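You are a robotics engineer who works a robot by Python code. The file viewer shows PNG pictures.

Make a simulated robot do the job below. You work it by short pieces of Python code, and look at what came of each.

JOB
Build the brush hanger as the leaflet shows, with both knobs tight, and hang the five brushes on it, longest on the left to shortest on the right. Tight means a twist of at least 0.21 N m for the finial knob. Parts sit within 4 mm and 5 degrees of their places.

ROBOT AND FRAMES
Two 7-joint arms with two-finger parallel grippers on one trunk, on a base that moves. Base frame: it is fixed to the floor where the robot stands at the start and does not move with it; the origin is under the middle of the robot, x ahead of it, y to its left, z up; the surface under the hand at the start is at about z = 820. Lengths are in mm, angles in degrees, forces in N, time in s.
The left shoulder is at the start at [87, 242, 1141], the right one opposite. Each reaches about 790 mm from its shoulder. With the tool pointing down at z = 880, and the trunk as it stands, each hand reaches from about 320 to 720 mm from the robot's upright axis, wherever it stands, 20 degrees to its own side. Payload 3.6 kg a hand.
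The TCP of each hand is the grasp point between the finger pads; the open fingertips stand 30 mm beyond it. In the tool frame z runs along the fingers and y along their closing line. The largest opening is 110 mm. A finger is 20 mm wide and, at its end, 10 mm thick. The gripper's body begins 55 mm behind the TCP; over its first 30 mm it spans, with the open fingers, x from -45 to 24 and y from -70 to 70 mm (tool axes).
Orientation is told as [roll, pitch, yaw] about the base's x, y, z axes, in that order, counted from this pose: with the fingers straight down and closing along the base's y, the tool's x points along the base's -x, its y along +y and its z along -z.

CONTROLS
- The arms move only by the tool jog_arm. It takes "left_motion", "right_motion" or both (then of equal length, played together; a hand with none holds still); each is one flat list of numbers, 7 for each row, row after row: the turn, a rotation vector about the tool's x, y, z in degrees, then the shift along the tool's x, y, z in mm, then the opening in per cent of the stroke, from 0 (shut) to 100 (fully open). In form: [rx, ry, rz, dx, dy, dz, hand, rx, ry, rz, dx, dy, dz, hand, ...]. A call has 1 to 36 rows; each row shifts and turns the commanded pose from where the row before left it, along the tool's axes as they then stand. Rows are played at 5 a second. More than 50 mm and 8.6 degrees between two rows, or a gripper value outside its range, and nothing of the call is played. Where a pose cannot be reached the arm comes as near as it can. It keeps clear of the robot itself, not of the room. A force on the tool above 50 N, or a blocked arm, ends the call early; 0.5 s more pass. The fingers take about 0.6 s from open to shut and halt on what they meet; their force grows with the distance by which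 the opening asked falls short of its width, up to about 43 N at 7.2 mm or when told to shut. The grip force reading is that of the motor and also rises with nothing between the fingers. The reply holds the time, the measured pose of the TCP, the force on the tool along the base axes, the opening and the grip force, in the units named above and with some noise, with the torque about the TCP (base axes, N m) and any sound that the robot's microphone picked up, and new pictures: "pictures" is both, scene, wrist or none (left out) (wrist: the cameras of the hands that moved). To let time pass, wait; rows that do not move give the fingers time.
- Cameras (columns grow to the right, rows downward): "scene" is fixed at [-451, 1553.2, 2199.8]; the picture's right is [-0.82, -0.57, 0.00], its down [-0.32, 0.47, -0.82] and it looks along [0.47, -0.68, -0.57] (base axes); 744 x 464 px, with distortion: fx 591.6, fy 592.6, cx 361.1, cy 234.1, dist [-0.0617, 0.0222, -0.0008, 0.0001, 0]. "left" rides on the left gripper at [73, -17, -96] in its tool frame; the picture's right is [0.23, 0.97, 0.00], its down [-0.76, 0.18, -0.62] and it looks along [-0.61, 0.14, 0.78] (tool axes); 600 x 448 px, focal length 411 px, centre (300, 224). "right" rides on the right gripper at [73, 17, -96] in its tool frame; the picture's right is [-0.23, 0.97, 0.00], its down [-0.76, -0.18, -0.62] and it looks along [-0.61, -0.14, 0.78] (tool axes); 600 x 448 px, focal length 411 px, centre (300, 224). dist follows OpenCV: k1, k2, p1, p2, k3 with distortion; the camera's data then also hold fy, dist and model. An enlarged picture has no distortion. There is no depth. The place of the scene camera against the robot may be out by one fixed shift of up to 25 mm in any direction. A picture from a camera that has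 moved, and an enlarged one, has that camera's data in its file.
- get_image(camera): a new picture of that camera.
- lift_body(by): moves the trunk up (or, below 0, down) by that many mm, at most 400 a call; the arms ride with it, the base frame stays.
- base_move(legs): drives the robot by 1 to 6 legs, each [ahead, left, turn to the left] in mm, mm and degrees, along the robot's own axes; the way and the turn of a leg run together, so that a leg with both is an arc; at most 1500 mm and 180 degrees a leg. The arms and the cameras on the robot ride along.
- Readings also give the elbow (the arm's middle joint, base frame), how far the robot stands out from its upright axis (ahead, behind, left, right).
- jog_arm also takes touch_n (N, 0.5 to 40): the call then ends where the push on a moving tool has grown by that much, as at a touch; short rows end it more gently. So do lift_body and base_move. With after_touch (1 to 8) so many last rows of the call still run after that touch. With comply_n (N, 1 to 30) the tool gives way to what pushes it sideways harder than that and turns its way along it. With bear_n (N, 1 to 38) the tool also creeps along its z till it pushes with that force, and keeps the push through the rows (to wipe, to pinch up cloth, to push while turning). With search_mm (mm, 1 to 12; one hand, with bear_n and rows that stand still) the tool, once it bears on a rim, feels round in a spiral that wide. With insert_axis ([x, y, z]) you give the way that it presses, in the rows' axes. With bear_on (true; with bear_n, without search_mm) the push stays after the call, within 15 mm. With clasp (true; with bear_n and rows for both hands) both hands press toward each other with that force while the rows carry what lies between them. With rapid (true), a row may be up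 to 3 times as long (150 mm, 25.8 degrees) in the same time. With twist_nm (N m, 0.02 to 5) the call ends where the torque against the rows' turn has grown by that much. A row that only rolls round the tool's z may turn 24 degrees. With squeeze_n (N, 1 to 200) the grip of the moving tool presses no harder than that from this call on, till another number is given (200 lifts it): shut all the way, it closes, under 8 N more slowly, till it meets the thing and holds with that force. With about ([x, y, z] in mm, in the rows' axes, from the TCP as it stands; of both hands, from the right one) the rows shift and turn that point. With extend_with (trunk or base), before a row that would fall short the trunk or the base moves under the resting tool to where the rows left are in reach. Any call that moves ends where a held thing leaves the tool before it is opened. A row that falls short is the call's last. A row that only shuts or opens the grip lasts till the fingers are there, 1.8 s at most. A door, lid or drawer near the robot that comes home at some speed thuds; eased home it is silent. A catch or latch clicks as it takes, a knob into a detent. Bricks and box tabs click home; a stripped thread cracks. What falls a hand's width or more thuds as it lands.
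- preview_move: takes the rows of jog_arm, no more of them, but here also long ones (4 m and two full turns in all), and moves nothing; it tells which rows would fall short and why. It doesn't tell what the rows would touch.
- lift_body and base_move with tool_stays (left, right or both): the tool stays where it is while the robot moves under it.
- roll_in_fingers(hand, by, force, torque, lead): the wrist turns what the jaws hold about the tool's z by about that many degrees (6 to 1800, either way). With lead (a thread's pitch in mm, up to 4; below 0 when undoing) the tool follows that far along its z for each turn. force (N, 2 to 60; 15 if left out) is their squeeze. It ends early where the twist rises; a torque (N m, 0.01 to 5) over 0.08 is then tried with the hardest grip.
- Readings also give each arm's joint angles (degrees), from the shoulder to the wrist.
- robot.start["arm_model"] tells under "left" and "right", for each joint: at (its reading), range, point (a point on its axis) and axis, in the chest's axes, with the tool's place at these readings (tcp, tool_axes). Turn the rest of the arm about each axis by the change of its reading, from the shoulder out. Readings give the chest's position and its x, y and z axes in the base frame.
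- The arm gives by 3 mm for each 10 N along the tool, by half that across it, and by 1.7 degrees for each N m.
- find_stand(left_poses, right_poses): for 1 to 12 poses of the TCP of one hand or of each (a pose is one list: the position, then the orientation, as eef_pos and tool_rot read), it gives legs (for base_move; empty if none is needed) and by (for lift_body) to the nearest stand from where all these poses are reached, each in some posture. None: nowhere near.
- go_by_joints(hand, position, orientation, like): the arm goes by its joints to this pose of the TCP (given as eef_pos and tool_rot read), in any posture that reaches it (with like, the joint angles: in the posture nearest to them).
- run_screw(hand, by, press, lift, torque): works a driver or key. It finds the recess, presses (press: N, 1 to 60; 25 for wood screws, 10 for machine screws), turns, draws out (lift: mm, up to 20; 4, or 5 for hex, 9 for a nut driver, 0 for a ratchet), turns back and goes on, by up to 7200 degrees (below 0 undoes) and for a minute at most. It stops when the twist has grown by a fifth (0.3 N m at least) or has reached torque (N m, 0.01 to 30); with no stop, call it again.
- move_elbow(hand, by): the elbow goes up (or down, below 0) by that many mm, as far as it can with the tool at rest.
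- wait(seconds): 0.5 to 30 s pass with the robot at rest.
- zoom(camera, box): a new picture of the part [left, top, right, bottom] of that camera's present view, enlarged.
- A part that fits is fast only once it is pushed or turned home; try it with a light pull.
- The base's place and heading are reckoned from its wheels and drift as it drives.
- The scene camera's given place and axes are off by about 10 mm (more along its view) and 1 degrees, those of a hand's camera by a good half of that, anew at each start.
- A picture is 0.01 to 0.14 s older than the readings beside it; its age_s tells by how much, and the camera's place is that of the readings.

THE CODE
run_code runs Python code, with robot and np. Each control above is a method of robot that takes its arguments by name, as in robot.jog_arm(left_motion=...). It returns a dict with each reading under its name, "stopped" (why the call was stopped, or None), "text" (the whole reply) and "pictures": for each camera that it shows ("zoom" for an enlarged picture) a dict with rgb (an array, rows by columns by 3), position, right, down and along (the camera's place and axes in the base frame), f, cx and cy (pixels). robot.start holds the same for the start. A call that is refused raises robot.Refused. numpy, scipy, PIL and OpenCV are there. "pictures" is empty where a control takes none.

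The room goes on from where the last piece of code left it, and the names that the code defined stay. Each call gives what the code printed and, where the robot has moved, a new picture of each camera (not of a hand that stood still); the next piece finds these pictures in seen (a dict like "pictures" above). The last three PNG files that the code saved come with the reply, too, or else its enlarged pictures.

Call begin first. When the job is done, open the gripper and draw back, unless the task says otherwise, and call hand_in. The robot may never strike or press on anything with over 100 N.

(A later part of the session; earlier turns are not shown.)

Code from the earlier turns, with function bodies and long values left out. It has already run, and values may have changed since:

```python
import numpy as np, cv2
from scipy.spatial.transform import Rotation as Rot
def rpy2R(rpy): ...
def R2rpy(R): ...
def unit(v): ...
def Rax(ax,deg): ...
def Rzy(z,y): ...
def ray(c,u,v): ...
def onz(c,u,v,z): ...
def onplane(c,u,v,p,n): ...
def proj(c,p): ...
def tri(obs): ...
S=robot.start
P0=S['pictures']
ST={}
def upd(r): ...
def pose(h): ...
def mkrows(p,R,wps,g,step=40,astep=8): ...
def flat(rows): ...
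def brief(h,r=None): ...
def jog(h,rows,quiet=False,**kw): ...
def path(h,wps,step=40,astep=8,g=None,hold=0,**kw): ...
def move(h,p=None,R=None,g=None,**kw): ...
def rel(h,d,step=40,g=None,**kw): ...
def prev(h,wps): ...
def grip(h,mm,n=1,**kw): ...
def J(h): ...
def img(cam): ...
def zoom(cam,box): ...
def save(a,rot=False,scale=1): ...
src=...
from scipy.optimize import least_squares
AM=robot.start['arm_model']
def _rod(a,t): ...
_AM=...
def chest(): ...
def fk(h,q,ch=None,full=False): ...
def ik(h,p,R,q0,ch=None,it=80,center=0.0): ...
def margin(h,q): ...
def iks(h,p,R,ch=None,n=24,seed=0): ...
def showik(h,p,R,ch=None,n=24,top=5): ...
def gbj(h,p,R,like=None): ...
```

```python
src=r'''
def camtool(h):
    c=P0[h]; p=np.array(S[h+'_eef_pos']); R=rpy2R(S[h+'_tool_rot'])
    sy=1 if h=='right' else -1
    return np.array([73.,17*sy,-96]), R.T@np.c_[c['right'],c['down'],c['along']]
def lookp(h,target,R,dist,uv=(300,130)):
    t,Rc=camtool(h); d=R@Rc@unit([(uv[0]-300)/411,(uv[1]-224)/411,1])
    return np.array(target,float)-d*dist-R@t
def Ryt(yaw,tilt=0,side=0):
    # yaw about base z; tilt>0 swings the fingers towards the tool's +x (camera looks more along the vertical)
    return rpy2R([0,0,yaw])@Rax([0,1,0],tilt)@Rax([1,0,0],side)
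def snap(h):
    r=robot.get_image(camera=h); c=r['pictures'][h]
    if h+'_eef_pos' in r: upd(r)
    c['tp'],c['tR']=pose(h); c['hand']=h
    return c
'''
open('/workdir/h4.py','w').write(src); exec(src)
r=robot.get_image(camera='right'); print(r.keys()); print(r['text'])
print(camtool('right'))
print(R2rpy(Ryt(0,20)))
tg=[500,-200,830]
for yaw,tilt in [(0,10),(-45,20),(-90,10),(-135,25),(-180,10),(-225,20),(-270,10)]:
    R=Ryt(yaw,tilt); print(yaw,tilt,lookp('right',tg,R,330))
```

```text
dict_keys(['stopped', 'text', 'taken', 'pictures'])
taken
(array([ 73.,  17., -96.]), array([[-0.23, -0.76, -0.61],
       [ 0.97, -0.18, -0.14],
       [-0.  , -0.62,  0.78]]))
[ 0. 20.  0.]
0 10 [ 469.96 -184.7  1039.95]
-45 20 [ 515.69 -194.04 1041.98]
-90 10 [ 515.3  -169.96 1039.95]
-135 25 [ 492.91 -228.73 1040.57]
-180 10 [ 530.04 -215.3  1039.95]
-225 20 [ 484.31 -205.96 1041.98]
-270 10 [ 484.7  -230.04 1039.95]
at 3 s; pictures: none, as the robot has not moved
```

```python
CAL={'right':[],'left':[]}
tg=[500,-200,830]
move('right',[450,-220,1100],Ryt(0,0))
for yaw,tilt,side in [(0,10,0),(-45,20,10),(-90,5,-5),(-135,25,0),(-180,0,0),(-180,30,10),(-225,20,-10)]:
    R=Ryt(yaw,tilt,side); p=lookp('right',tg,R,330)
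    t=prev('right',[(p,R)])
    if 'every row is in reach' not in t: print(yaw,t); continue
    r=move('right',p,R,hold=2); print(J('right'))
    CAL['right'].append(snap('right'))
ims=[c['rgb'] for c in CAL['right']]
while len(ims)%3: ims.append(ims[0]*0)
save(np.vstack([np.hstack(ims[i:i+3]) for i in range(0,len(ims),3)]))
```

```text
R t=4 p=[ 450.6 -219.8 1101. ] rot=[ 0.   0.3 -0.2] F=[ 0.9  0.3 -1.1] M=[ 0.01  0.   -0.01] op=109.9 gf=0.0 
   > right joints allow a turn about the tool's z of: [350.0, -10.0]
R t=5 p=[ 470.3 -183.7 1039.7] rot=[0.2 9.9 0.4] F=[-0.6 -0.1 -0.7] M=[-0.01  0.01  0.  ] op=109.9 gf=0.2 
   > right joints allow a turn about the tool's z of: [360.0, -10.0]
[ 110.7   40.3  -87.5  101.4 -117.   127.  -162.1]
R t=7 p=[ 538.1 -170.9 1036.7] rot=[-10.1  19.9 -45. ] F=[-0.3  0.5 -0.5] M=[0.01 0.   0.  ] op=109.9 gf=0.1 
   > right joints allow a turn about the tool's z of: [330.0, -30.0]
[ 108.4   27.8  -89.1   69.4 -116.9  136.6 -142.1]
R t=9 p=[ 499.9 -151.4 1039. ] rot=[  5.    4.9 -90.1] F=[-0.5 -0.3  0.2] M=[-0.01 -0.03 -0.02] op=109.9 gf=0.1 
   > right joints allow a turn about the tool's z of: [260.0, -110.0]
[  98.1   37.6  -70.5  105.4 -135.1  126.7  -67.5]
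R t=11 p=[ 490.7 -228.7 1039.2] rot=[   0.1   25.1 -135.1] F=[ 0.3  0.3 -0.2] M=[-0.03 -0.04  0.02] op=109.9 gf=0.1 
   > right joints allow a turn about the tool's z of: [220.0, -150.0]
[  74.5   54.4  -43.   119.1 -135.9  115.6  -27.1]
R t=13 p=[ 566.  -216.5 1030.1] rot=[  -0.3    0.  -179.9] F=[-0.5  0.4 -0.4] M=[ 0.01 -0.03  0.01] op=109.9 gf=0.2 
   > right joints allow a turn about the tool's z of: [180.0, -180.0]
[ 101.2   36.1  -75.3   83.9 -139.6  132.1   -0.8]
R t=14 p=[ 459.9 -246.6 1034.3] rot=[  -9.4   29.7 -180. ] F=[ 1.4 -0.4 -1.3] M=[ 0.02 -0.01 -0.02] op=109.9 gf=0.0 
   > right joints allow a turn about the tool's z of: [160.0, -210.0]
[  77.9   65.3  -50.4  134.4 -140.4  106.6   26.7]
R t=17 p=[ 509.9 -181.8 1041.7] rot=[  9.4  20.  135.2] F=[ 1.2 -0.4 -0.6] M=[-0.01 -0.01 -0.01] op=109.9 gf=0.0 
   > right joints allow a turn about the tool's z of: [120.0, -250.0]
[ 114.6   30.7  -93.   101.6 -145.6  139.5   61.2]
at 17 s; pictures: scene, right, im0011.png
```

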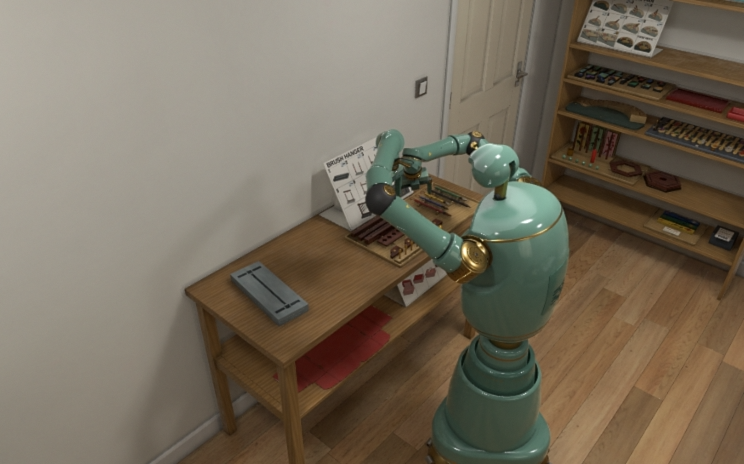

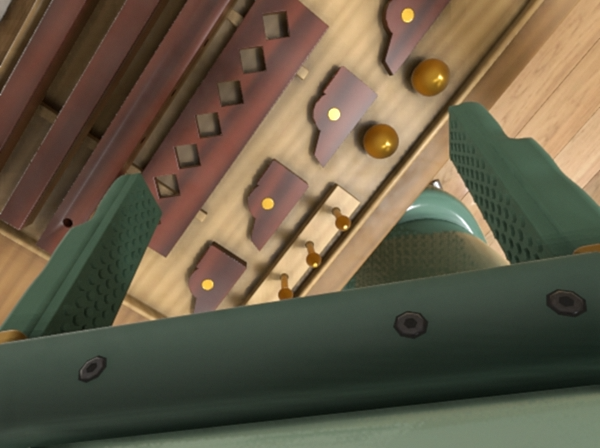

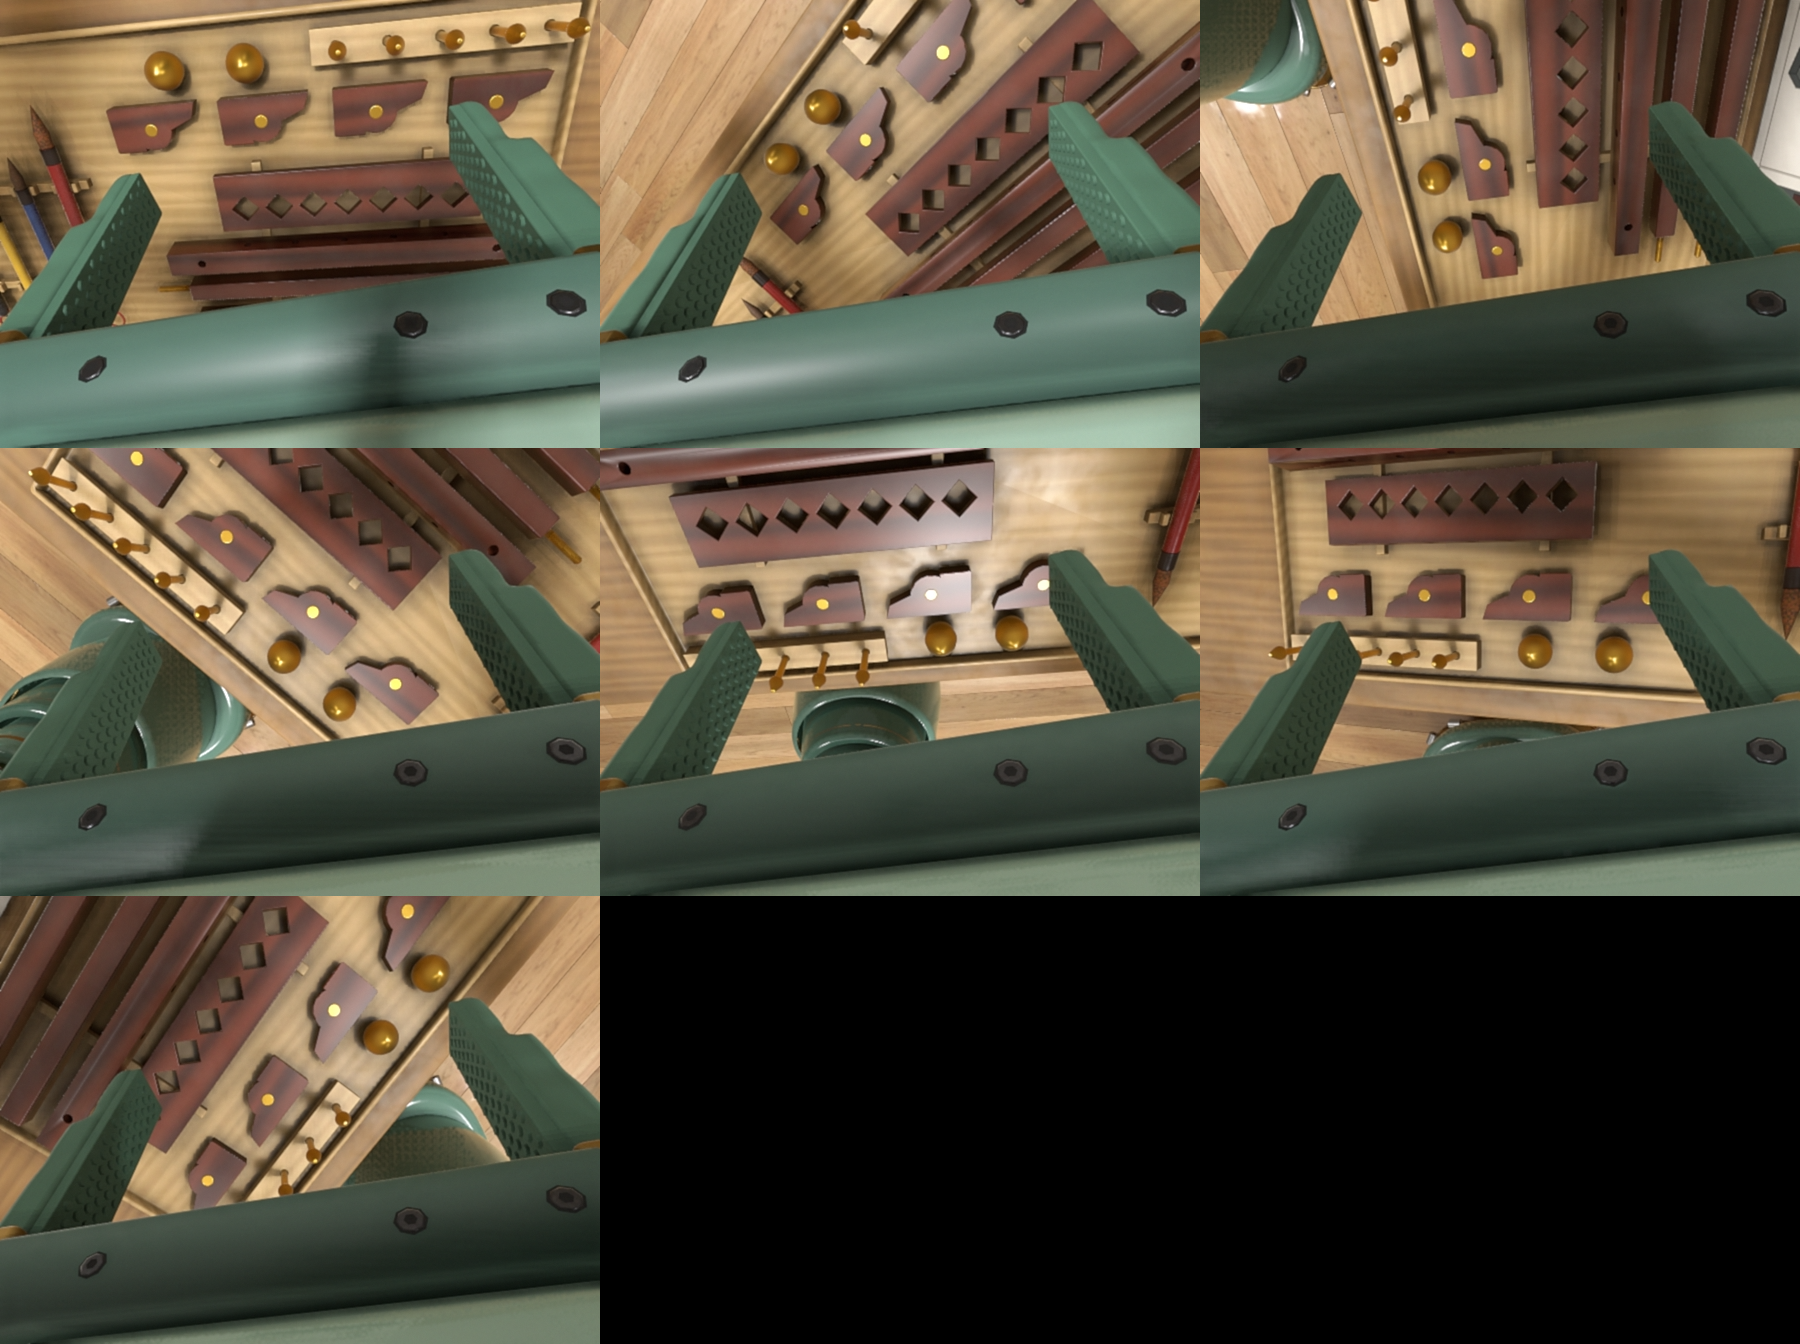

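```python
src=r'''
DEL={'right':np.zeros(6),'left':np.zeros(6)}
def fix(c,h=None,d=None):
    h=h or c['hand']; d=DEL[h] if d is None else d
    if 'raw' in c: c=c['raw']
    Rc=np.c_[c['right'],c['down'],c['along']]; U,_,Vt=np.linalg.svd(Rc); Rc=U@Vt
    o=dict(c); o['raw']=c; o['hand']=h
    o['position']=np.array(c['position'])+Rc@d[:3]
    Rn=Rc@Rot.from_rotvec(np.radians(d[3:6])).as_matrix()
    o['right'],o['down'],o['along']=Rn.T
    t,Rct=CT[h]; o['tR']=Rc@Rct.T; o['tp']=np.array(c['position'])-o['tR']@t
    return o
def _ct(h):
    sy=1 if h=='right' else -1
    return camtool(h)
CT={h:camtool(h) for h in('left','right')}
def dotfind(c,uv,w=12):
    a=c['rgb'].astype(float); u,v=int(round(uv[0])),int(round(uv[1]))
    if u<w or v<w or u>=a.shape[1]-w or v>=a.shape[0]-w: return None
    s=a[v-w:v+w+1,u-w:u+w+1]; s=cv2.resize(s,None,fx=8,fy=8,interpolation=cv2.INTER_CUBIC)
    y=(s[...,0]+s[...,1])/2-0.5*s[...,2]; bg=np.median(y); top=np.percentile(y,97)
    m=(y>(bg+top)/2).astype(np.uint8)
    n,l,st,ce=cv2.connectedComponentsWithStats(m)
    if n<2: return None
    k=1+np.argmin(np.linalg.norm(ce[1:]-(w+.5)*8,axis=1)+1e3*(st[1:,4]<64*20))
    if st[k,0]==0 or st[k,1]==0 or st[k,0]+st[k,2]>=m.shape[1] or st[k,1]+st[k,3]>=m.shape[0]: return None
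    fill=st[k,4]/(st[k,2]*st[k,3])
    if not .72<fill<.84: return None
    return np.array([u-w,v-w])+(ce[k]+.5)/8-.5
'''
open('/workdir/h5.py','w').write(src); exec(src)
C=CAL['right']
D=[tri([(C[0],151,130),(C[2],297,250),(C[3],395,236)]),tri([(C[0],261,121),(C[2],284,164),(C[3],313,164)]),tri([(C[0],376,112),(C[2],268,49),(C[3],226,89)]),tri([(C[0],497,101),(C[3],136,10),(C[5],132,146)])]
print(D); D=np.array([d[0] for d in D])
def getobs(C,D,h):
    obs=[]
    for i,c in enumerate(C):
        for j,d in enumerate(D):
            uv=proj(fix(c,h),d); f=dotfind(c,uv)
            if f is not None and np.linalg.norm(f-uv)<9: obs.append((i,j,f))
    return obs
obs=getobs(C,D,'right'); print(len(obs))
def calib(C,obs,D,h,fixD=False):
    def res(x):
        DD=D if fixD else x[6:].reshape(-1,3); cs=[fix(c,h,x[:6]) for c in C]
        return np.r_[np.concatenate([proj(cs[i],DD[j])-f for i,j,f in obs]),x[:3]/20,x[3:6]/2]
    s=least_squares(res,np.r_[DEL[h],D.ravel()],loss='soft_l1',f_scale=.7)
    cov=np.linalg.pinv(s.jac.T@s.jac)*np.mean(s.fun**2)
    return s.x,s.fun,np.sqrt(np.diag(cov))
x,f,sd=calib(C,obs,D,'right'); print(x[:6],sd[:6]); print(x[6:].reshape(-1,3)); print(np.sqrt(np.mean(f**2)))
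for (i,j,_),e in zip(obs,f[:-6].reshape(-1,2)): print(i,j,e)
```

```text
[(array([ 472.82, -307.65,  842.69]), array([1.62, 1.71, 0.62])), (array([ 483.71, -223.41,  841.99]), array([1.89, 2.29, 0.79])), (array([ 494.8 , -138.6 ,  842.55]), array([2.13, 2.22, 0.25])), (array([506.28, -54.71, 842.09]), array([0.33, 0.53, 0.6 ]))]
25
[ 4.73  0.17  0.99  0.14 -0.9   1.76] [ 2.33  3.76 13.04  0.45  0.51  1.  ]
[[ 470.38 -307.28  839.02]
 [ 484.04 -223.39  837.26]
 [ 497.97 -138.27  836.78]
 [ 512.38  -52.15  835.45]]
0.7120829658021566
0 0 [ 0.25 -0.14]
0 1 [-0.2  -0.82]
0 2 [-0.43 -1.33]
0 3 [-0.47 -1.49]
1 0 [0.26 0.22]
1 1 [0.58 0.48]
1 2 [0.95 0.37]
2 0 [ 1.16 -0.32]
2 1 [ 1.08 -0.35]
2 2 [ 0.97 -0.4 ]
3 0 [-1.51  0.18]
3 1 [-0.6   0.64]
3 2 [-0.48  0.72]
4 0 [0.66 1.12]
4 1 [1.7  0.28]
4 2 [1.71 0.67]
4 3 [0.24 0.18]
5 0 [0.71 0.17]
5 1 [-0.98  0.22]
5 2 [-0.71  0.01]
5 3 [-0.54 -0.45]
6 0 [-0.68 -0.06]
6 1 [-0.47 -0.38]
6 2 [-0.5  -0.28]
6 3 [-0.98 -0.09]
at 17 s; pictures: none, as the robot has not moved
```

```python
for i in range(6):
    c=fix(snap('right')); print(c['position'],c['tp'],R2rpy(c['tR']),dotfind(c,(334,114)))
for i in range(5):
    r=upd(robot.wait(seconds=0.5)); brief('right'); print(J('right'),ST['chest position'],ST['robot x, y, heading'])
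print(r['text'])
```

```text
[ 533.7 -207.4 1157.8] [ 509.45 -181.81 1041.21] [  9.44  20.01 135.12] [333.71 113.85]
[ 533.7 -207.4 1157.8] [ 509.45 -181.81 1041.21] [  9.44  20.01 135.12] [333.73 113.86]
[ 533.7 -207.4 1157.8] [ 509.45 -181.81 1041.21] [  9.44  20.01 135.12] [333.71 113.86]
[ 533.7 -207.4 1157.8] [ 509.45 -181.81 1041.21] [  9.44  20.01 135.12] [333.71 113.85]
[ 533.7 -207.4 1157.8] [ 509.45 -181.81 1041.21] [  9.44  20.01 135.12] [333.7  113.86]
[ 533.7 -207.4 1157.8] [ 509.45 -181.81 1041.21] [  9.44  20.01 135.12] [333.73 113.86]
R t=17 p=[ 509.7 -181.9 1041.8] rot=[  9.5  20.  135.3] F=[0.3 0.4 0.3] M=[0.05 0.   0.02] op=109.9 gf=0.1 
[ 114.6   30.7  -93.   101.6 -145.6  139.4   61.1] [70.1, -0.1, 1142.8] [1.9, 1.4, 0.3]
R t=18 p=[ 509.7 -182.  1041.8] rot=[  9.5  20.3 135.3] F=[ 1.4  0.3 -0.1] M=[-0.02  0.03  0.02] op=109.9 gf=0.1 
[ 114.6   30.7  -93.   101.6 -145.6  139.4   61.1] [70.1, -0.1, 1142.8] [1.9, 1.4, 0.3]
R t=18 p=[ 509.7 -182.  1041.8] rot=[  9.5  20.3 135.3] F=[-0.4  0.6 -0.1] M=[0.02 0.   0.02] op=109.9 gf=0.0 
[ 114.6   30.7  -93.   101.6 -145.6  139.4   61.1] [70.1, -0.1, 1142.8] [1.9, 1.4, 0.3]
R t=19 p=[ 509.7 -181.9 1041.8] rot=[  9.5  20.3 135.3] F=[0.  0.1 0. ] M=[ 0.01  0.   -0.01] op=109.9 gf=0.1 
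[ 114.6   30.7  -93.   101.6 -145.6  139.4   61.1] [70.1, -0.1, 1142.8] [1.9, 1.4, 0.3]
R t=20 p=[ 509.7 -181.9 1041.8] rot=[  9.5  20.1 135.2] F=[-0.3 -0.6 -0.6] M=[ 0.    0.01 -0.02] op=109.9 gf=0.1 
[ 114.6   30.7  -93.   101.6 -145.6  139.4   61.1] [70.1, -0.1, 1142.8] [1.9, 1.4, 0.3]
time: 19.5
left_eef_pos: [464.9, 73.0, 1169.8]
left_tool_rot: [0.0, 0.1, 0.0]
left_contact_force: [0.1, -0.2, -0.2]
left_mean force: [0.18, 0.07, 0.24]
left_moment: [-0.01, 0.02, 0.02]
left_opening: 109.8
left_grip_force: 0.1
left_joint angles: [137.6, 21.1, -98.7, 89.5, 163.5, -117.6, 107.0]
left_elbow: [332.7, 326.4, 1313.6]
right_eef_pos: [509.7, -181.9, 1041.8]
right_tool_rot: [9.5, 20.1, 135.2]
right_contact_force: [-0.3, -0.6, -0.6]
right_mean force: [-0.14, -0.12, 0.05]
right_moment: [0.0, 0.01, -0.02]
right_opening: 109.9
right_grip_force: 0.1
right_joint angles: [114.6, 30.7, -93.0, 101.6, -145.6, 139.4, 61.1]
right_elbow: [366.8, -375.5, 1205.8]
trunk travel left (down, up): [-258.0, 505.0]
robot x, y, heading: [1.9, 1.4, 0.3]
stands out: [568.0, 270.0, 393.0, 437.0]
chest position: [70.1, -0.1, 1142.8]
chest axes: [[0.9817, 0.0, -0.1906], [0.0, 1.0, 0.0], [0.1906, 0.0, 0.9817]]
at 19 s; pictures: scene
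```

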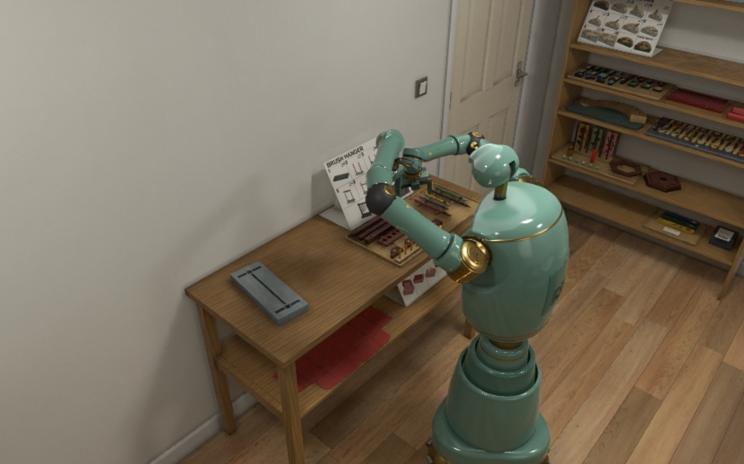

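```python
def avgpose(h,n=5):
    ps=[];Rs=[]
    for i in range(n):
        upd(robot.wait(seconds=0.5)); p,R=pose(h); ps.append(p);Rs.append(R)
    return np.mean(ps,0),Rot.from_matrix(np.array(Rs)).mean().as_matrix()
ps={h:[] for h in CT};Rs={h:[] for h in CT}
for i in range(10):
    upd(robot.wait(seconds=0.5))
    for h in CT: p,R=pose(h); ps[h].append(p);Rs[h].append(R)
for h in CT:
    c=snap(h); p=np.mean(ps[h],0); R=Rot.from_matrix(np.array(Rs[h])).mean().as_matrix()
    Rc=np.c_[c['right'],c['down'],c['along']]; U,_,Vt=np.linalg.svd(Rc); Rc=U@Vt
    CT[h]=(R.T@(c['position']-p),R.T@Rc); print(h,CT[h][0]); print(np.array2string(CT[h][1],precision=4))
tg=[488,-185,840]
for yaw,tilt,side,dist,uv in [(-180,15,0,250,(300,130)),(-180,15,0,430,(300,60)),(-180,0,20,330,(300,220)),(-180,10,-20,300,(300,60)),(-140,-5,0,300,(300,170)),(-90,20,0,250,(300,130)),(-90,20,0,430,(300,130)),(-90,-10,0,350,(280,120)),(-90,35,10,330,(330,130)),(-20,0,0,280,(300,160)),(-20,20,0,420,(300,100))]:
    R=Ryt(yaw,tilt,side); p=lookp('right',tg,R,dist,uv)
    if p[2]<955 or p[0]>600: print('skip',p); continue
    t=prev('right',[(p,R)])
    if 'every row is in reach' not in t: print(yaw,t); continue
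    r=move('right',p,R,hold=3,quiet=True); print(p,J('right'))
    CAL['right'].append(snap('right'))
C=CAL['right']; obs=getobs(C,D,'right'); print(len(obs))
x,f,sd=calib(C,obs,D,'right'); print(x[:6],sd[:6]); print(x[6:].reshape(-1,3)); print(np.sqrt(np.mean(f**2)))
E=f[:-6].reshape(-1,2)
for i in range(len(C)): print(i,[tuple(np.round(e,1)) for (ii,j,_),e in zip(obs,E) if ii==i])
```

```text
left [ 72.57 -15.99 -93.97]
[[ 0.2296 -0.7609 -0.607 ]
 [ 0.9733  0.1801  0.1423]
 [ 0.001  -0.6234  0.7819]]
right [ 72.7   17.55 -95.44]
[[-0.2287 -0.7607 -0.6075]
 [ 0.9735 -0.1785 -0.1429]
 [ 0.0003 -0.6241  0.7814]]
[ 485.74 -192.47  973.37] [ 102.5   48.6  -88.8  119.8 -134.9  104.7   38.8]
[ 452.44 -195.98 1157.36] [ 127.3   46.3  -82.4  113.7 -121.1  126.5   24.7]
skip [ 612.68 -268.44  984.4 ]
[ 467.74 -121.95 1019.81] [ 117.8   23.6  -99.1  108.4 -133.6  127.7   38.2]
[ 569.58 -140.09  993.72] [ 112.    24.   -99.7   77.6 -115.   112.6  -24.2]
[ 495.47 -198.88  972.67] [ 102.1   53.2  -89.6  106.  -102.9   89.5  -65. ]
[ 513.09 -183.12 1151.12] [121.9  43.8 -86.2  90.7 -98.1 112.9 -74.6]
[ 519.63  -83.85 1048.23] [ 121.9   16.1 -102.5   84.3 -113.   117.2  -64.3]
[ 515.4  -241.   1043.79] [104.4  54.9 -85.1  87.4 -86.3 105.  -91.8]
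[ 434.69 -150.29  987.33] [ 113.8   40.4  -97.7  117.3 -113.8  104.8 -117.3]
[ 519.5  -177.16 1143.27] [ 129.7   27.7 -106.1   70.1  -98.1  135.  -166.7]
53
[ 3.    2.68 -8.83  0.17 -0.09 -0.27] [0.96 1.02 2.17 0.16 0.2  0.32]
[[ 473.46 -312.2   838.31]
 [ 484.33 -224.76  837.49]
 [ 495.35 -136.62  838.18]
 [ 506.51  -48.57  837.97]]
0.8557707122142609
0 [(np.float64(0.0), np.float64(-1.1)), (np.float64(-0.4), np.float64(-1.3)), (np.float64(-0.5), np.float64(-1.3)), (np.float64(-0.9), np.float64(-1.1))]
1 [(np.float64(-0.1), np.float64(0.4)), (np.float64(0.3), np.float64(0.4)), (np.float64(0.4), np.float64(0.2))]
2 [(np.float64(0.9), np.float64(-0.7)), (np.float64(0.8), np.float64(-0.5)), (np.float64(0.6), np.float64(-0.1))]
3 [(np.float64(-1.3), np.float64(0.2)), (np.float64(-0.7), np.float64(0.6)), (np.float64(-1.0), np.float64(0.6))]
4 [(np.float64(1.2), np.float64(1.0)), (np.float64(1.5), np.float64(0.4)), (np.float64(1.5), np.float64(1.0)), (np.float64(1.5), np.float64(0.8))]
5 [(np.float64(1.2), np.float64(-0.3)), (np.float64(-1.0), np.float64(-0.0)), (np.float64(-1.6), np.float64(-0.0)), (np.float64(-1.9), np.float64(-0.1))]
6 [(np.float64(-0.7), np.float64(-0.4)), (np.float64(-0.5), np.float64(-0.4)), (np.float64(-0.5), np.float64(-0.1)), (np.float64(-0.4), np.float64(-0.1))]
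7 [(np.float64(-0.2), np.float64(0.1)), (np.float64(-0.5), np.float64(-0.2))]
8 [(np.float64(0.9), np.float64(-0.8)), (np.float64(0.9), np.float64(-0.8)), (np.float64(0.3), np.float64(-0.7)), (np.float64(-0.2), np.float64(-0.7))]
9 [(np.float64(-0.5), np.float64(2.7)), (np.float64(-0.1), np.float64(2.8))]
10 [(np.float64(-0.8), np.float64(1.8)), (np.float64(-0.7), np.float64(1.5))]
11 [(np.float64(1.3), np.float64(0.9)), (np.float64(1.1), np.float64(1.3))]
12 [(np.float64(-0.1), np.float64(-0.0)), (np.float64(-0.1), np.float64(0.2)), (np.float64(-0.4), np.float64(0.1))]
13 [(np.float64(0.1), np.float64(0.0)), (np.float64(0.1), np.float64(-0.2)), (np.float64(-0.4), np.float64(-0.1))]
14 [(np.float64(0.4), np.float64(-1.9)), (np.float64(0.4), np.float64(-0.9)), (np.float64(0.1), np.float64(-0.9))]
15 [(np.float64(0.3), np.float64(-1.0)), (np.float64(0.1), np.float64(-0.7)), (np.float64(-0.3), np.float64(-0.7))]
16 [(np.float64(0.5), np.float64(1.1)), (np.float64(0.3), np.float64(1.1)), (np.float64(0.3), np.float64(1.0)), (np.float64(0.2), np.float64(1.2))]
at 44 s; pictures: scene, right
```

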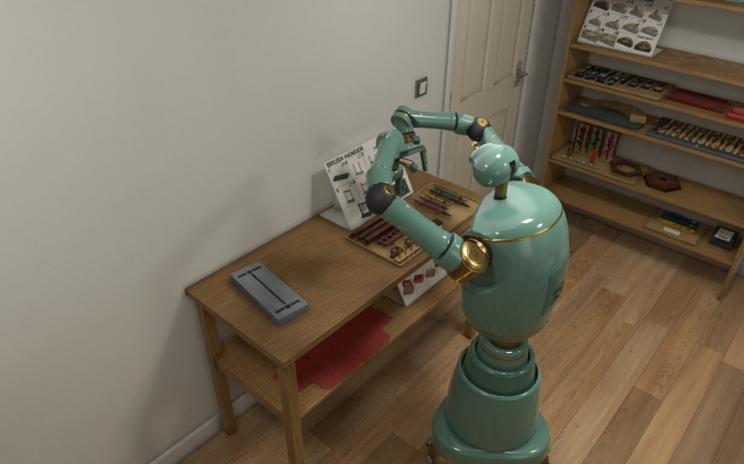

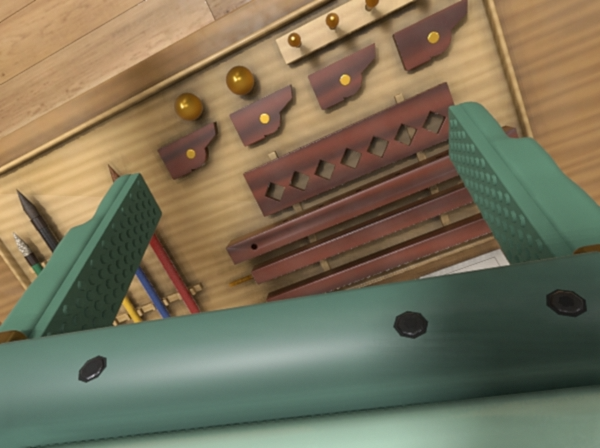

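```python
for c in C:
    Rc=np.c_[c['right'],c['down'],c['along']]; U,_,Vt=np.linalg.svd(Rc); Rc=U@Vt
    Rt=Rc@CT['right'][1].T
    print(Rt.T@(c['position']-c['tp']), c['position']-Rt@np.array([73,17,-96.])-c['tp'], np.degrees(Rot.from_matrix(c['tR'].T@Rt).as_rotvec()),c['age_s'])
def fit2(useTCP,usef):
    def res(x):
        DD=x[8:].reshape(-1,3); out=[]
        cs=[]
        for c in C:
            if useTCP:
                c=dict(c); Rc=np.c_[c['right'],c['down'],c['along']]; Rt=Rc@CT['right'][1].T
                c['position']=c['tp']+Rt@np.array([73,17,-96.])
            cs.append(fix(c,'right',x[:6]))
        for i,j,f in obs:
            uv=proj(cs[i],DD[j])-[300,224]; r2=(uv@uv)/411**2
            out.append(uv*(1+usef*(x[6]/100+x[7]/100*r2))+[300,224]-f)
        return np.r_[np.concatenate(out),x[:3]/20,x[3:6]/2,x[6:8]/20]
    s=least_squares(res,np.r_[np.zeros(8),D.ravel()]); return s
for a in(0,1):
    for b in(0,1):
        s=fit2(a,b); print(a,b,s.x[:8],np.sqrt(np.mean(s.fun**2)),s.x[8:].reshape(-1,3)[:,2],np.linalg.norm(np.diff(s.x[8:].reshape(-1,3),axis=0),axis=1))
```

```text
[ 73.76  16.59 -97.  ] [-0.57 -0.42  1.12] [-0.02 -0.01 -0.02] 0.027
[ 71.58  17.12 -95.73] [ 0.92 -0.82 -0.76] [-0.05  0.14 -0.12] 0.028
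[ 71.64  16.16 -96.01] [-0.84 -1.35 -0.18] [ 0.05 -0.01 -0.03] 0.047
[ 73.13  18.33 -95.67] [ 1.13 -0.76 -0.24] [ 0.03  0.23 -0.13] 0.015
[ 73.73  16.67 -96.54] [0.72 0.33 0.55] [-0.06  0.1  -0.03] 0.033
[ 73.8   19.67 -95.18] [ 1.33 -2.49 -0.68] [ 0.17  0.18 -0.28] 0.034
[ 72.67  17.48 -95.47] [-0.5  -0.29 -0.53] [-0.14  0.09 -0.  ] 0.036
[ 73.06  17.56 -95.92] [ 0.08 -0.56 -0.06] [-0.14  0.11 -0.04] 0.043
[ 71.98  18.   -95.38] [-0.82 -1.   -0.86] [ 0.01  0.04 -0.07] 0.028
[ 74.82  19.32 -95.75] [ 1.71 -2.25  0.87] [-0.02  0.09 -0.08] 0.046
[ 72.03  18.46 -94.4 ] [ 0.09 -1.83 -1.51] [ 0.09  0.05 -0.03] 0.047
[ 72.11  16.75 -95.75] [-0.25 -0.75 -0.55] [-0.11  0.1   0.08] 0.032
[ 72.    17.13 -97.57] [ 0.13 -1.48  1.14] [-0.05  0.08 -0.06] 0.034
[ 71.06  17.88 -96.24] [ 0.88 -1.86  0.58] [ 0.25  0.23 -0.12] 0.018
[ 71.37  17.51 -98.18] [ 0.87 -2.53  0.72] [-0.03  0.15 -0.13] 0.02
[ 72.24  16.61 -96.89] [ 0.58 -0.62  0.89] [ 0.01  0.   -0.18] 0.022
[ 73.5   15.77 -96.64] [-0.66 -1.07  0.77] [-0.07  0.12 -0.03] 0.04
0 0 [ 3.36  2.42 -7.31  0.19 -0.14 -0.26  0.   -0.  ] 0.8323300427160468 [837.91 837.27 837.88 837.5 ] [87.9  88.46 88.48]
0 1 [ 3.31  1.82 -5.31  0.08 -0.12 -0.27 -0.62 -0.57] 0.8296234969998318 [838.03 837.3  837.88 837.37] [87.98 88.46 88.67]
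1 0 [  4.41   1.68 -11.06  -0.07  -0.41   0.27   0.     0.  ] 0.7851349468454362 [838.66 837.36 837.09 837.38] [88.54 89.39 89.02]
1 1 [  4.38   1.57 -10.67  -0.1   -0.4    0.27  -0.17   0.08] 0.7848783913363143 [838.67 837.34 837.08 837.4 ] [88.57 89.41 89.01]
at 44 s; pictures: none, as the robot has not moved
```

```python
R=Ryt(-180,15); p=lookp('right',[488,-185,840],R,260)
move('right',p,R,hold=3)
DEL['right']=np.array([3.5,2,-8,0.1,-0.2,0])
D=x[6:].reshape(-1,3)
rec=[]
cum=np.zeros(3)
for d in [(0,0,0),(0,1,0),(0,1,0),(0,1,0),(0,5,0),(0,5,0),(0,-5,0),(0,-5,0),(0,-3,0),(0,30,0),(0,-30,0),(0,0,-30),(0,0,30),(0,0,0)]:
    jog('right',[[0,0,0,*d,100]]+[[0]*6+[100]]*2,quiet=True); cum+=d
    c=fix(snap('right')); pp,RR=pose('right')
    uv=[dotfind(c,proj(c,D[j]),w=14) for j in(1,2)]
    pts=[onz(c,*u,837.5) if u is not None else None for u in uv]
    if not rec: p00,c00=pp,c['position']; R00=RR
    rec.append(c)
    print(cum,'tcp',R00.T@(pp-p00)-cum,'cam',R00.T@(c['position']-c00)-cum,R2rpy(c['tR']),uv[0],uv[1],pts[0])
```

```text
R t=49 p=[ 486.4 -193.   985.1] rot=[ -0.5  15.1 179.7] F=[ 0.4  0.3 -0.6] M=[0.   0.06 0.01] op=109.9 gf=0.0 
   > right joints allow a turn about the tool's z of: [160.0, -220.0]
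[0. 0. 0.] tcp [0. 0. 0.] cam [0. 0. 0.] [ -0.47  15.22 179.87] [360.57 120.33] [224.52 131.71] [ 483.56 -225.31  837.5 ]
[0. 1. 0.] tcp [-0.23  0.71  0.86] cam [0.9  0.6  0.95] [ -0.46  15.07 179.84] [358.44 121.46] [222.38 132.85] [ 483.7 -225.5  837.5]
[0. 2. 0.] tcp [ 0.66  0.1  -0.15] cam [2.12 0.69 1.06] [ -0.36  15.11 179.92] [357.38 121.22] [221.47 132.49] [ 485.31 -226.43  837.5 ]
[0. 3. 0.] tcp [ 0.51 -1.5   0.02] cam [ 0.9  -1.1   0.54] [ -0.49  15.13 179.81] [356.28 120.81] [220.56 132.15] [ 484.47 -224.37  837.5 ]
[0. 8. 0.] tcp [-1.05 -0.19  0.48] cam [-0.24  1.   -0.25] [ -0.45  15.21 179.83] [346.6  120.54] [211.47 131.97] [ 484.94 -225.76  837.5 ]
[ 0. 13.  0.] tcp [-1.19  1.6  -0.14] cam [-0.44 -0.6   0.6 ] [ -0.42  15.11 179.82] [339.32 122.75] [204.38 134.07] [ 484.22 -224.5   837.5 ]
[0. 8. 0.] tcp [ 0.82 -0.3   0.05] cam [-0.02 -0.7   0.14] [ -0.47  15.13 179.82] [348.13 121.79] [212.53 133.13] [ 483.95 -224.76  837.5 ]
[0. 3. 0.] tcp [-0.46 -0.39  0.58] cam [-0.11  1.51  0.45] [ -0.48  15.18 179.87] [354.72 121.02] [218.78 132.34] [ 483.85 -226.1   837.5 ]
[0. 0. 0.] tcp [0.94 1.   0.76] cam [0.18 1.49 0.13] [ -0.37  15.14 179.81] [358.26 120.47] [222.1  131.93] [ 483.64 -225.74  837.5 ]
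[ 0. 30.  0.] tcp [1.28 0.21 1.53] cam [1.82 0.72 2.71] [ -0.48  15.1  179.93] [313.43 131.79] [180.4  142.58] [ 485.03 -225.5   837.5 ]
[0. 0. 0.] tcp [-1.47  0.82  2.39] cam [0.06 0.59 2.17] [ -0.28  15.05 179.86] [359.54 121.08] [222.64 132.65] [ 483.4  -225.91  837.5 ]
[  0.   0. -30.] tcp [0.26 2.57 0.44] cam [-0.85  1.26  1.59] [ -0.35  15.   179.87] [352.79 101.14] [227.52 112.45] [ 483.22 -225.27  837.5 ]
[0. 0. 0.] tcp [-1.69  4.61  0.13] cam [-0.9   2.87 -0.8 ] [ -0.23  15.12 179.97] [355.14 117.5 ] [218.88 129.13] [ 484.37 -226.25  837.5 ]
[0. 0. 0.] tcp [-1.45  4.91  0.4 ] cam [-0.54  3.07 -0.6 ] [ -0.24  15.11 179.95] [354.81 118.37] [218.61 129.88] [ 484.25 -226.09  837.5 ]
at 60 s; pictures: scene, right
```

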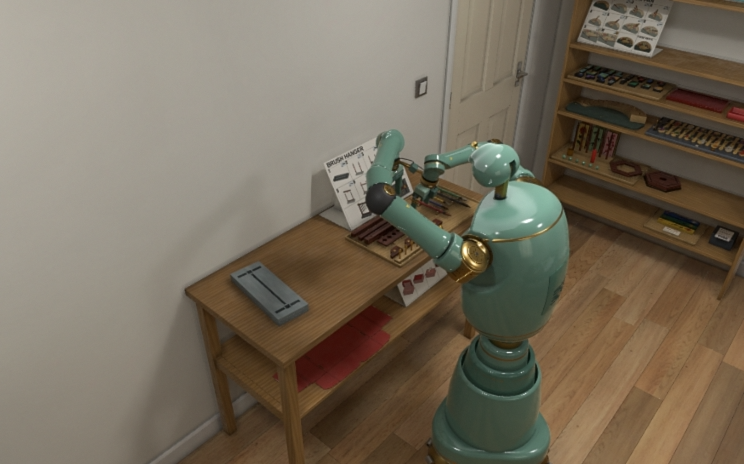

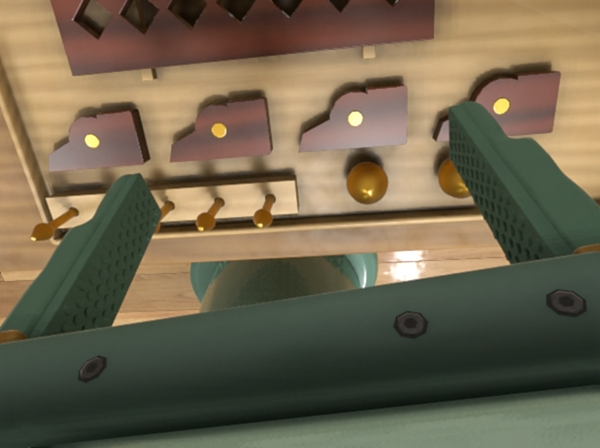

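```python
move('right',[486,-193,1020],Ryt(-180,15))
FP={}
for mm in (110,70,30,0):
    grip('right',mm,n=5,quiet=True); print(ST['right_opening'])
    FP[mm]=(zoom('right',[120,80,480,260]),ST['right_opening'],snap('right'))
    print({k:v for k,v in FP[mm][0].items() if k in('f','cx','cy')},FP[mm][0]['rgb'].shape)
save(np.vstack([np.hstack([FP[110][0]['rgb'],FP[70][0]['rgb']]),np.hstack([FP[30][0]['rgb'],FP[0][0]['rgb']])]),scale=1.5)
```

```text
R t=61 p=[ 487.6 -189.5 1022.1] rot=[ -0.2  15.  179.8] F=[-0.3 -0.2  0.8] M=[0.03 0.05 0.02] op=109.9 gf=0.0 
   > right joints allow a turn about the tool's z of: [160.0, -220.0]
109.9
{'f': 684.7, 'cx': 300.0, 'cy': 314.0} (448, 600, 3)
69.8
{'f': 684.7, 'cx': 300.0, 'cy': 314.0} (448, 600, 3)
30.1
{'f': 684.7, 'cx': 300.0, 'cy': 314.0} (448, 600, 3)
0.0
{'f': 684.7, 'cx': 300.0, 'cy': 314.0} (448, 600, 3)
at 66 s; pictures: scene, right, im0012.png
```

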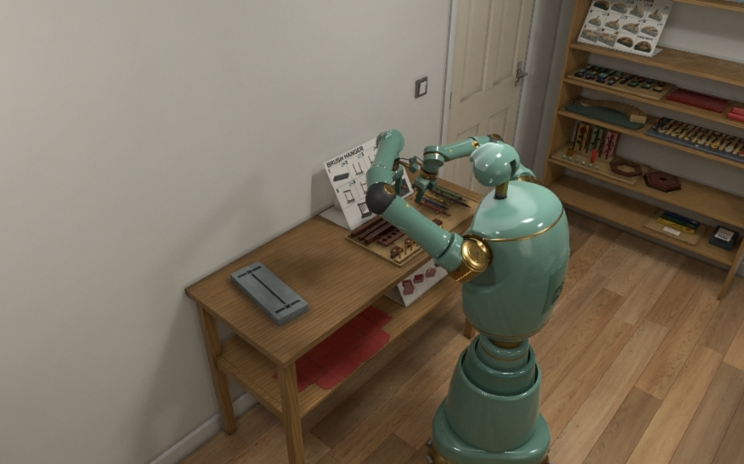

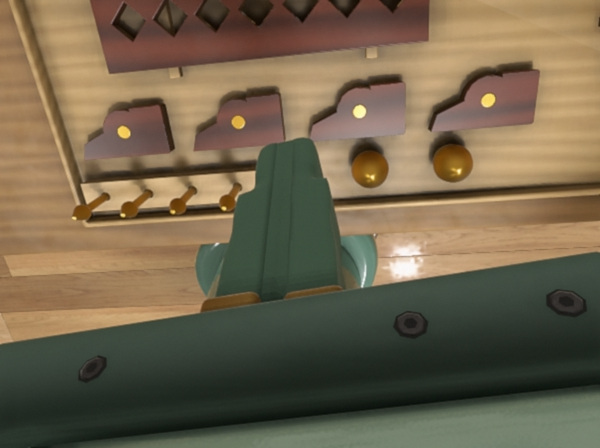

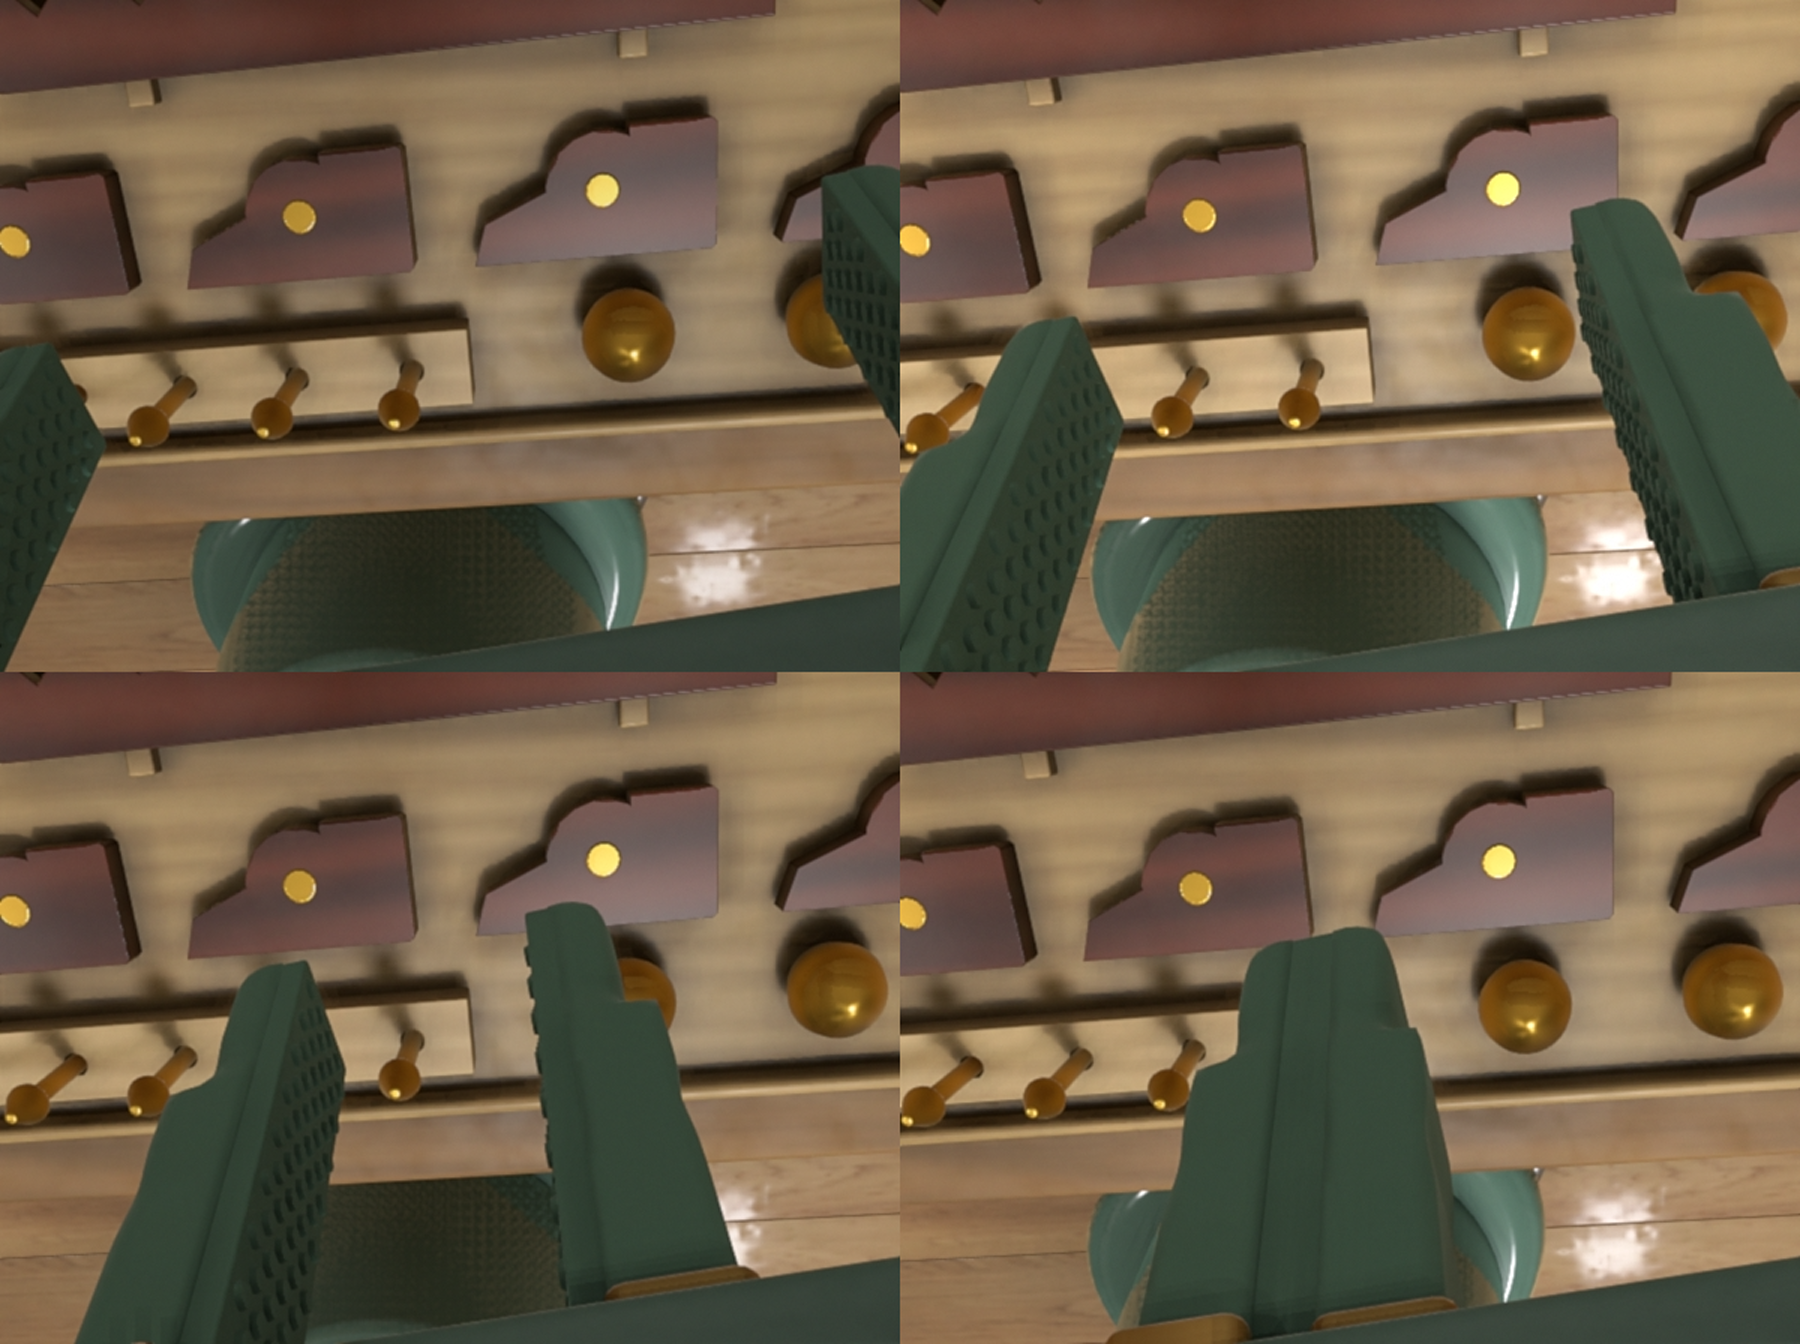

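```python
src=r'''
for h,sy in(('right',1),('left',-1)):
    al=unit([-0.6075,-0.1425*sy,0.7816]); ri=unit([-0.229*sy,0.9734,0]); ri=unit(ri-al*(ri@al))
    CT[h]=(np.array([73.,17*sy,-96]),np.c_[ri,np.cross(al,ri),al])
def fix(c,h=None,d=None):
    h=h or c['hand']; d=DEL[h] if d is None else d
    if 'raw' in c: c=c['raw']
    Rc=np.c_[c['right'],c['down'],c['along']]; U,_,Vt=np.linalg.svd(Rc); Rc=U@Vt
    t,Rct=CT[h]; o=dict(c); o['raw']=c; o['hand']=h
    o['tR']=Rc@Rct.T; tp=np.array(c['position'])-o['tR']@t
    if 'tp' in c and np.linalg.norm(c['tp']-tp)<5: tp=(tp+c['tp'])/2
    o['tp']=tp
    o['position']=tp+o['tR']@t+Rc@d[:3]
    Rn=Rc@Rot.from_rotvec(np.radians(d[3:6])).as_matrix()
    o['right'],o['down'],o['along']=Rn.T
    o['cx']=c['cx']-.5; o['cy']=c['cy']-.5
    return o
def toolcam(c,h=None,d=None):
    h=h or c['hand']; d=DEL[h] if d is None else d
    if 'raw' in c: c=c['raw']
    t,Rc=CT[h]; o=dict(rgb=c['rgb'],f=c['f'],cx=c['cx']-.5,cy=c['cy']-.5)
    o['position']=t+Rc@d[:3]; o['right'],o['down'],o['along']=(Rc@Rot.from_rotvec(np.radians(d[3:6])).as_matrix()).T
    return o
def shot(h,box=None):
    c=img(h) if box is None else zoom(h,box)
    c['tp'],c['tR']=pose(h); c['hand']=h; return fix(c)
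'''
open('/workdir/h6.py','w').write(src); exec(src)
def cv_(u,v): return np.array([((u%900)+.5)/1.5-.5,((v%672)+.5)/1.5-.5])
FO=[(109.9,1,-1,cv_(51,343)),(109.9,-1,-1,cv_(106,445)),(109.9,1,1,cv_(822,179)),(69.8,1,-1,cv_(1075,317)),(69.8,-1,-1,cv_(1124,421)),(69.8,1,1,cv_(1571,210)),(30.1,1,-1,cv_(305,961)),(30.1,-1,-1,cv_(346,1070)),(30.1,1,1,cv_(526,913))]
C=CAL['right']+[c['raw'] for c in rec[::3]]; obs=getobs(C,D,'right')
def fit3(h,C,obs,FO,zc,useC=1,D0=None):
    def res(x):
        DD=x[9:].reshape(-1,3); cs=[fix(c,h,x[:6]) for c in C]; tc=toolcam(zc,h,x[:6])
        a=np.concatenate([proj(cs[i],DD[j])-f for i,j,f in obs])/1.6*useC
        b=np.concatenate([proj(tc,[sx*x[6],sy*(op/2+x[7]),x[8]])-uv for op,sx,sy,uv in FO])/0.8
        return np.r_[a,b,x[:3]/5,x[3:6]/.5,(x[6]-10)/1.,x[7]/1.,(x[8]-30)/.7,(DD-D).ravel()/(100 if D0 is None else D0)]
    s=least_squares(res,np.r_[np.zeros(6),10,0,30,D.ravel()]); cov=np.linalg.pinv(s.jac.T@s.jac)
    n=len(obs)*2
    print(s.x[:9],'\n sd',np.sqrt(np.diag(cov))[:9],'\n',s.x[9:].reshape(-1,3),np.sqrt(np.mean(s.fun[:n]**2))*1.6,s.fun[n:n+2*len(FO)]*.8); return s.x
x0=fit3('right',C,obs,FO,FP[110][0],0)
x1=fit3('right',C,obs,FO,FP[110][0],1)
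```

```text
[ 3.29  1.24 -5.13 -0.05 -0.16 -0.05  9.71  1.   30.09] 
 sd [0.91 1.2  0.81 0.43 0.32 0.13 0.1  0.14 0.69] 
 [[ 473.46 -312.2   838.31]
 [ 484.33 -224.76  837.49]
 [ 495.35 -136.62  838.18]
 [ 506.51  -48.57  837.97]] 0.0 [-0.79  0.26  0.23 -0.19  0.08 -0.5   0.58 -0.37  0.14  0.37 -0.36  0.46  0.39 -0.2  -0.55 -0.14  0.29  0.32]
[ 3.66  2.13 -5.06  0.29 -0.29 -0.12  9.69  1.02 30.09] 
 sd [0.19 0.54 0.66 0.09 0.06 0.09 0.09 0.14 0.57] 
 [[ 473.13 -310.69  837.9 ]
 [ 484.18 -224.02  836.94]
 [ 495.44 -136.83  837.21]
 [ 506.85  -49.66  836.68]] 0.8590814722316508 [-0.55  0.2   0.24 -0.16  0.09 -0.48  0.67 -0.4   0.08  0.44 -0.33  0.46  0.37 -0.2  -0.65 -0.05  0.38  0.31]
at 66 s; pictures: none, as the robot has not moved
```

```python
DEL['right']=x1[:6].copy(); D=x1[9:].reshape(-1,3).copy(); D[:,2]=837.2
grip('right',110,n=3,quiet=True)
R=Ryt(-190,25); p=lookp('right',[530,-460,835],R,340,(300,120)); print(p)
move('right',p,R,hold=3); cB1=shot('right'); save(shot('right',[130,0,470,255]),scale=2)
showik('left',[490,-100,1030],Ryt(180,15)); print(J('left'))
print(prev('left',[([490,73,1100],Ryt(90,0)),([490,50,1100],Ryt(180,0))]))
print(prev('left',[([490,73,1100],Ryt(-90,0)),([490,50,1100],Ryt(-180,0))]))
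```

```text
[ 494.99 -468.72 1055.6 ]
R t=70 p=[ 498.7 -472.7 1051.6] rot=[  0.1  24.8 170.3] F=[0.1 0.1 0. ] M=[-0.01 -0.03  0.01] op=110.0 gf=0.0 
   > right joints allow a turn about the tool's z of: [170.0, -170.0]
   [ 106.   -6.  -83.   80.  119. -119.  -56.] m 17 elbow [ 393.  183. 1174.] wrist [ 441. -100. 1214.]
   [ 121.   -6. -101.   80. -112.   96.   56.] m 17 elbow [ 377.  181. 1245.] wrist [ 441. -100. 1214.]
   [  96.   -8.  -72.   80. -164.  135.   31.] m 0 elbow [ 392.  172. 1129.] wrist [ 441. -100. 1214.]
[ 136.8   21.2  -98.7   89.7  162.8 -117.1  106.8]
left hand would fall short: row 2 (row 2: joint 5, 7 at its end (1 is at the shoulder); short by 22.0 mm and 85.0 degrees; another posture of the arm reaches the last pose; with extend_with the robot looks for a place from which the rows are in reach)
every row is in reach
at 70 s; pictures: scene, right, im0013.png
```

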